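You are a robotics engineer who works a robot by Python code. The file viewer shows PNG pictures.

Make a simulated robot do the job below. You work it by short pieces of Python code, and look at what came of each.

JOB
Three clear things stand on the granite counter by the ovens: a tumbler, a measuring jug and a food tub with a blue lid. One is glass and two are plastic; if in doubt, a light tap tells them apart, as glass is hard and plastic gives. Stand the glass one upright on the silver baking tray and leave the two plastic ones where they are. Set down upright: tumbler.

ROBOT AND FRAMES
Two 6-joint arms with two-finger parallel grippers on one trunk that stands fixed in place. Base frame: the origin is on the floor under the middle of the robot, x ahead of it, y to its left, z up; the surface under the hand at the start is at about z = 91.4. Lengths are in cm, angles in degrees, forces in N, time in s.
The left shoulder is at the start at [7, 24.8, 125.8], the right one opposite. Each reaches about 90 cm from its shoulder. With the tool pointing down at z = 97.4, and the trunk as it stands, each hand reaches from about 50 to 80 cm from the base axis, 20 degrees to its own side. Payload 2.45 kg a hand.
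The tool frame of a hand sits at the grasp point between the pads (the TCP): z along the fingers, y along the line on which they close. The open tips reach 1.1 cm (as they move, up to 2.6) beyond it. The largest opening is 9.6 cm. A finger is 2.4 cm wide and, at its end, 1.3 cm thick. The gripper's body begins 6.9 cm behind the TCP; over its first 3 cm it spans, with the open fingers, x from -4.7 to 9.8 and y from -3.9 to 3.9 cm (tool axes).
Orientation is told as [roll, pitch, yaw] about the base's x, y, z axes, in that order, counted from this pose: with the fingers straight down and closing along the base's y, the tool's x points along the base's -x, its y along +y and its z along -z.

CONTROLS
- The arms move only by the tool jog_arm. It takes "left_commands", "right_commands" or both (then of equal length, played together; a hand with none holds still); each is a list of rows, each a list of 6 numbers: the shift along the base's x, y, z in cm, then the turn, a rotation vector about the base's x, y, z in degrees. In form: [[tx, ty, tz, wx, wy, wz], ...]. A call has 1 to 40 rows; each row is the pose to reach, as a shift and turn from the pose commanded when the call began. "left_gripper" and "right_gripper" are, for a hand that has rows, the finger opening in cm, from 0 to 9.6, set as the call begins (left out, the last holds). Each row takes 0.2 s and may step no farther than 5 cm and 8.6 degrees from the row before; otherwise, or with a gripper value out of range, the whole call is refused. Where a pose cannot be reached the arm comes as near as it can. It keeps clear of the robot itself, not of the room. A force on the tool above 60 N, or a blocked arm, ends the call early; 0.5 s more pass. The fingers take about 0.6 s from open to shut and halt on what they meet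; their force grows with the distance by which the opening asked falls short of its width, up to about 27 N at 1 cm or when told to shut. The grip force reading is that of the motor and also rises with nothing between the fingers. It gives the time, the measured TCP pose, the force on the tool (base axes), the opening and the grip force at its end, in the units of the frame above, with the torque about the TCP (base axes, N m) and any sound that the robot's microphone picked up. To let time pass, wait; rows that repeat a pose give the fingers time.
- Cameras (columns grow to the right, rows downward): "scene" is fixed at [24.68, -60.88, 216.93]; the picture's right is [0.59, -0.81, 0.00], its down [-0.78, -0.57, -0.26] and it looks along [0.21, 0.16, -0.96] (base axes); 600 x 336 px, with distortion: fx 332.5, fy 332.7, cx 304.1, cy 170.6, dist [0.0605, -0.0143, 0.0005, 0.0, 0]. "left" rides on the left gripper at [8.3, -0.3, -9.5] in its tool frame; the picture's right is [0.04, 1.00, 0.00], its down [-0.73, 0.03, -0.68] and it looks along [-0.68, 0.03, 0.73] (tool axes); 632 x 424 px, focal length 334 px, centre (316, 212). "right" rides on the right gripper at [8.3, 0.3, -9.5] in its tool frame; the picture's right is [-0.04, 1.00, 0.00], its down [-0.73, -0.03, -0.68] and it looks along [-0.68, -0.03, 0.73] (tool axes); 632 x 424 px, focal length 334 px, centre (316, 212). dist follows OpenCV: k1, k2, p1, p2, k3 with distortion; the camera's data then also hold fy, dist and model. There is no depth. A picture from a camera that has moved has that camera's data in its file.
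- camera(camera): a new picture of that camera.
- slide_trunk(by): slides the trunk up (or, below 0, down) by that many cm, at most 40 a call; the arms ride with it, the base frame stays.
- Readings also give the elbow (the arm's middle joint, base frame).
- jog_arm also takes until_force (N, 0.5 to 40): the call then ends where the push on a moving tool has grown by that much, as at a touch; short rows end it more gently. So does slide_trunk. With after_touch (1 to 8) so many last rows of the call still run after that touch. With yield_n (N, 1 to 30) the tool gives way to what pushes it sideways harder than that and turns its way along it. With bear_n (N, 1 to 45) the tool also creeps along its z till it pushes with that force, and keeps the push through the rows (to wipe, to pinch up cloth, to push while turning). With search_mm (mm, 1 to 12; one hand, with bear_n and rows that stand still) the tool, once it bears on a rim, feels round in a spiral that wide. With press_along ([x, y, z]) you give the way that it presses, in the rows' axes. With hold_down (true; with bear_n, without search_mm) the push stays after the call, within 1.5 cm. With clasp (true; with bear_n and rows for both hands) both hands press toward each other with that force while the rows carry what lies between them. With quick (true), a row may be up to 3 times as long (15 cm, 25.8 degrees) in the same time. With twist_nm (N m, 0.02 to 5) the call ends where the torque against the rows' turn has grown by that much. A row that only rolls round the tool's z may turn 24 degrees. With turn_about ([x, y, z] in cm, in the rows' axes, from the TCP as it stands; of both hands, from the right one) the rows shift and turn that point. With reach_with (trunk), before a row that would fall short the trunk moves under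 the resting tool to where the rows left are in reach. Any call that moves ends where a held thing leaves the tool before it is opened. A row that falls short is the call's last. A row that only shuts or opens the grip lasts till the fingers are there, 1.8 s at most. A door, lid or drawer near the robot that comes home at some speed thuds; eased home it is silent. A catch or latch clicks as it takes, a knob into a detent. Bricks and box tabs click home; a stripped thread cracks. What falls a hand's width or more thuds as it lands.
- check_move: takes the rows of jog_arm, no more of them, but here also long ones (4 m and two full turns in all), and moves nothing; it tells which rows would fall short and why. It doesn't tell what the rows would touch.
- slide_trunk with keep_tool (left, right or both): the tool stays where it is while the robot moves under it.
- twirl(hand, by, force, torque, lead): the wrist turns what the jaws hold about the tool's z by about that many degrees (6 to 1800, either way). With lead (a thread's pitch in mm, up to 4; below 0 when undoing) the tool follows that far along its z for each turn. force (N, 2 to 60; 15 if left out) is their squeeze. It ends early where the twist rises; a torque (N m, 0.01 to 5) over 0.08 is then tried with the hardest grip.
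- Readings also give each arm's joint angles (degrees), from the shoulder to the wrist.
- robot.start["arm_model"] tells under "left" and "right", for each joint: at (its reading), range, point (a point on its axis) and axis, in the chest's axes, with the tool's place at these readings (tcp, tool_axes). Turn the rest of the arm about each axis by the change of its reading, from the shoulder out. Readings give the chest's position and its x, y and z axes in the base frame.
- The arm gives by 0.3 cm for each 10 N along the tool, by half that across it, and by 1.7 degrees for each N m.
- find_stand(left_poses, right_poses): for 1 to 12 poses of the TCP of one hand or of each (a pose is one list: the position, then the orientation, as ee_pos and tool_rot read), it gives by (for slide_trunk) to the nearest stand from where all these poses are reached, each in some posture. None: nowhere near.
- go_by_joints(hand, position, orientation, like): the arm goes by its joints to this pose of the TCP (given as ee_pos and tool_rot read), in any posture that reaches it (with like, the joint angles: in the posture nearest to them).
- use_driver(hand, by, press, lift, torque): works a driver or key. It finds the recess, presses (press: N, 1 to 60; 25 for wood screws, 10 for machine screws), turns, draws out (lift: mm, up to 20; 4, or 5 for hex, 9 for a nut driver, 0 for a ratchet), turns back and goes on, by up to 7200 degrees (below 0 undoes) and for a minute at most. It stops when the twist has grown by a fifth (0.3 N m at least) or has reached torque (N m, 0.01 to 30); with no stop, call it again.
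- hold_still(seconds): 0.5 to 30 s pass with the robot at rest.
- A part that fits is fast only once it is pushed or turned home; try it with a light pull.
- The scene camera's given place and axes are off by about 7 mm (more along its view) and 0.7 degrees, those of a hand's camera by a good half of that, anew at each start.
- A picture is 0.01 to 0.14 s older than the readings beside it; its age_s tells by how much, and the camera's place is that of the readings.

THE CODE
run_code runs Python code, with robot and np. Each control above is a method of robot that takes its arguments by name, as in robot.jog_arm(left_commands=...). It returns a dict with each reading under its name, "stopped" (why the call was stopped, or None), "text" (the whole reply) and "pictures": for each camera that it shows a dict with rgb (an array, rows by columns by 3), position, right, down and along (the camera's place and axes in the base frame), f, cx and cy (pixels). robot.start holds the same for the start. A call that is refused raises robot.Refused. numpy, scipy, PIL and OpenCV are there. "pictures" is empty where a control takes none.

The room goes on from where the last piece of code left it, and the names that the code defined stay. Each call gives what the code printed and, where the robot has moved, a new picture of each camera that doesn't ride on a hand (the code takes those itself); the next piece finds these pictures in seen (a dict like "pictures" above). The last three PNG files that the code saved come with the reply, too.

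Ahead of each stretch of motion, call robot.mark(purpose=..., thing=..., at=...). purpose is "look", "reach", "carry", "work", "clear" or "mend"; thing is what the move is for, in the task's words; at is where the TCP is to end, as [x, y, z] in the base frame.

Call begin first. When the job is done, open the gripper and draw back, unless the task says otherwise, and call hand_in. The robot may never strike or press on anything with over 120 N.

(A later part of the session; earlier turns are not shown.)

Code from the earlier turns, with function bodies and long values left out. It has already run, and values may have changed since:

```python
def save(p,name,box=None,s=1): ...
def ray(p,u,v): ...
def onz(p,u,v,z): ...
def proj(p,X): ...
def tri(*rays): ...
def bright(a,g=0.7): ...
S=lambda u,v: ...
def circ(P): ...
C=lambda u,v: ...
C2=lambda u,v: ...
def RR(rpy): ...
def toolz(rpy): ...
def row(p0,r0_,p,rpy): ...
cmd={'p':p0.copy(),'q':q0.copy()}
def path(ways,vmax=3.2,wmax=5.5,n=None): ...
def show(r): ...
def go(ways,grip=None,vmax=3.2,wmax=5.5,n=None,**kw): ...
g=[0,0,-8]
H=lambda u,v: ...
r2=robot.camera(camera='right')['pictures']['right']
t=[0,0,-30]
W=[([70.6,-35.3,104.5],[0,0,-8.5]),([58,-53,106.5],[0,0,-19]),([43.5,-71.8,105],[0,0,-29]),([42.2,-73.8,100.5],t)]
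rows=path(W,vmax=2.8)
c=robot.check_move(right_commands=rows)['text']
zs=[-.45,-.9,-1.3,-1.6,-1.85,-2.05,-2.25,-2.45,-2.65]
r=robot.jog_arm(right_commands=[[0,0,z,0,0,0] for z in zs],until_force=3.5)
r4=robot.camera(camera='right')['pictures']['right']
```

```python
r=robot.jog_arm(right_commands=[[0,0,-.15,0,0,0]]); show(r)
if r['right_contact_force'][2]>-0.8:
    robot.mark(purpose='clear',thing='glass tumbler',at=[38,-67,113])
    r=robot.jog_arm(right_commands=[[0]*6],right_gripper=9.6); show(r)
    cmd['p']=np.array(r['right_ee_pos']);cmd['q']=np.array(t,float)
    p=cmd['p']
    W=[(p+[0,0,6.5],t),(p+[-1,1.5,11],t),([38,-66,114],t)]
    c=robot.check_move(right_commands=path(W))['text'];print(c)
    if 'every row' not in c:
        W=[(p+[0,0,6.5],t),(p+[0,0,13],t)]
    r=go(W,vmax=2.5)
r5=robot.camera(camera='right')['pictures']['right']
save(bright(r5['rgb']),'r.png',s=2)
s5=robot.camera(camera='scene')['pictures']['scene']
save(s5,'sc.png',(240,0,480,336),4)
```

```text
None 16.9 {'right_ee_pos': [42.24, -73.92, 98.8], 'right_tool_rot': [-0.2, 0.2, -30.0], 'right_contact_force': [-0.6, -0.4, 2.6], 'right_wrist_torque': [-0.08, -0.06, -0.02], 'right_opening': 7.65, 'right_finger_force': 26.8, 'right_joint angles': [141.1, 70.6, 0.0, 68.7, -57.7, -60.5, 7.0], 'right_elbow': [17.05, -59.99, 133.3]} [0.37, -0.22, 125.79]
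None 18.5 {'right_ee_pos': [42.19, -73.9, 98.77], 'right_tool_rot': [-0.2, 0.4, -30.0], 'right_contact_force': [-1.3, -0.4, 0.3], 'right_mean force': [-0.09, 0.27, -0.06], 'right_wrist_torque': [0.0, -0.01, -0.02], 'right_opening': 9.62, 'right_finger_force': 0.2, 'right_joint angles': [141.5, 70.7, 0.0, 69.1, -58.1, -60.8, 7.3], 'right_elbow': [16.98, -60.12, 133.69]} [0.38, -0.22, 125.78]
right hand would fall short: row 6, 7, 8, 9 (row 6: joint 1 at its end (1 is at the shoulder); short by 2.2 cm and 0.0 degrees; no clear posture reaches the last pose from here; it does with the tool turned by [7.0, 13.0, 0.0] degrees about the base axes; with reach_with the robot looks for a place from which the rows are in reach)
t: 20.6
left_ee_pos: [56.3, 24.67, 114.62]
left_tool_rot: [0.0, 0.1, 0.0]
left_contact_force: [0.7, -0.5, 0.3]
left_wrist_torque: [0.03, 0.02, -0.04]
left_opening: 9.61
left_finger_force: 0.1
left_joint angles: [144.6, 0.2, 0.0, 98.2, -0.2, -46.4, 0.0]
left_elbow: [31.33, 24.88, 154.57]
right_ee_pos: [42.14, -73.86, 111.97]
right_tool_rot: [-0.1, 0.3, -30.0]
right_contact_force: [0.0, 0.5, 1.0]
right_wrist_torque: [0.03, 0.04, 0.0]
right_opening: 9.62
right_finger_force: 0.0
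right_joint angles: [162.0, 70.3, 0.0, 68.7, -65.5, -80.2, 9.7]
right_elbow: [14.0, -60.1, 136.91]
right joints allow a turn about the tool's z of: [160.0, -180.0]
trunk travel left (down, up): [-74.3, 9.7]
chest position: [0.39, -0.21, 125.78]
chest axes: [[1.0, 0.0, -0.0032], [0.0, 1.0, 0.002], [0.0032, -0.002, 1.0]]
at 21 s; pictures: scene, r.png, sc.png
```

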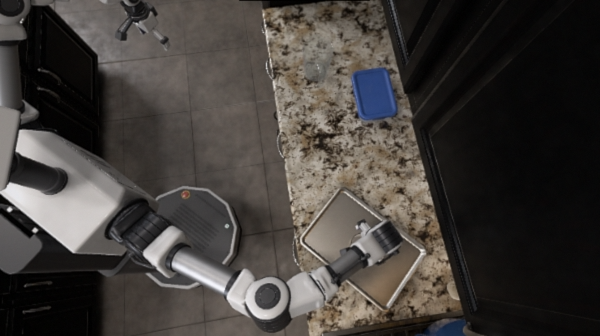

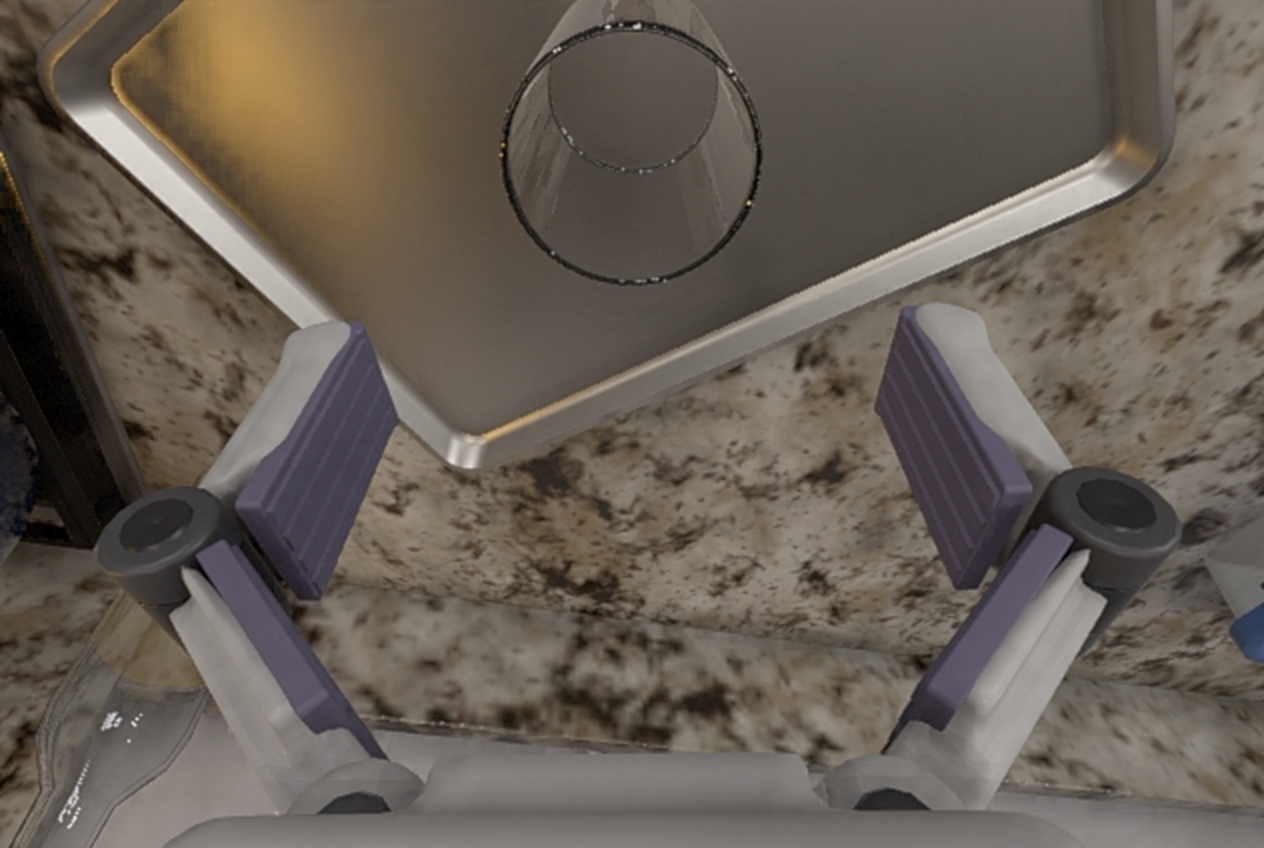

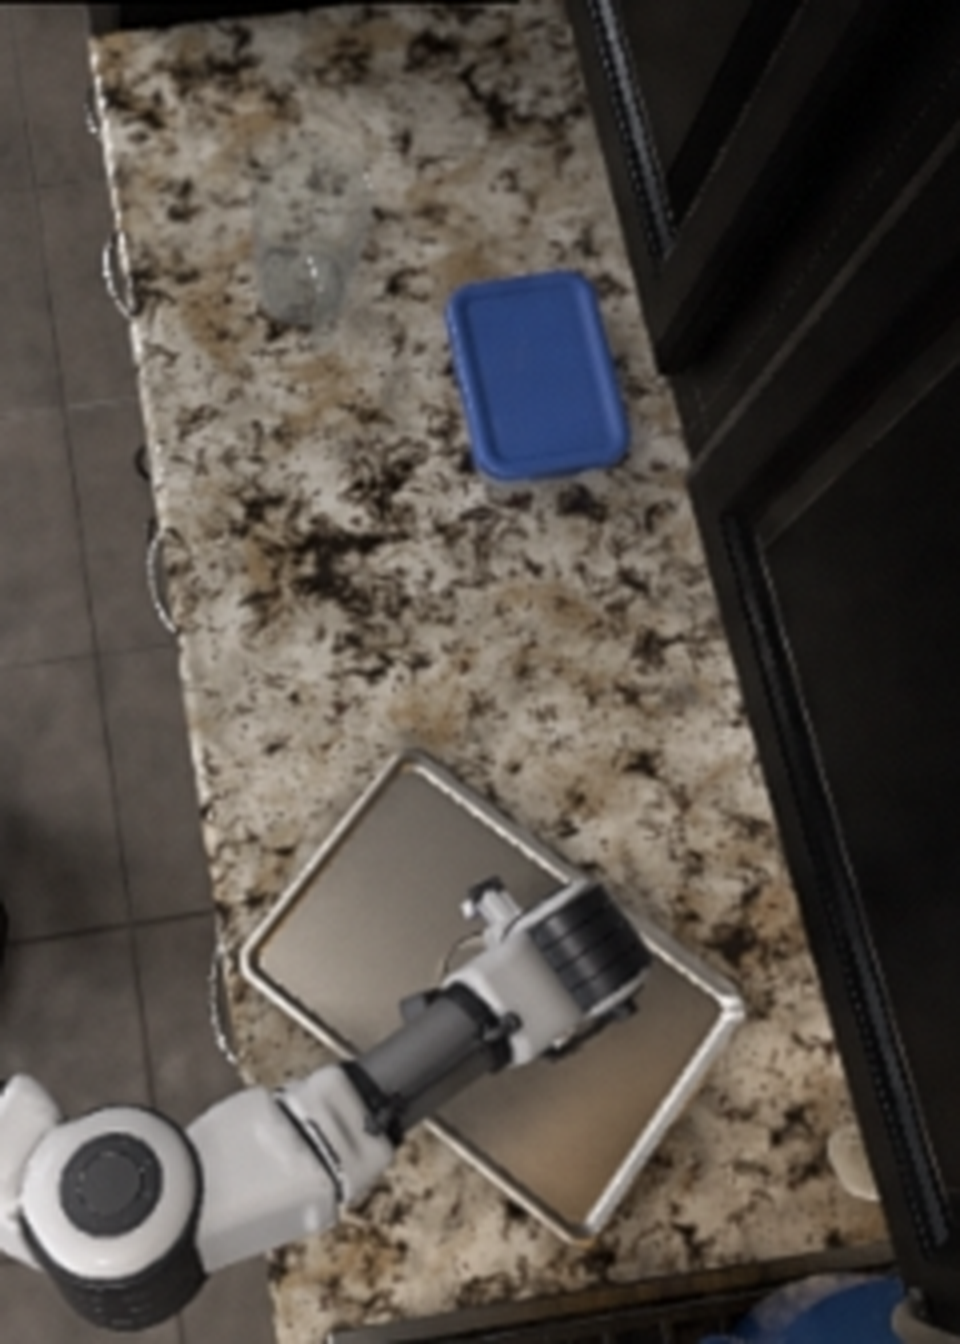

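Request:
hand_in()

```text
Handed in.
```

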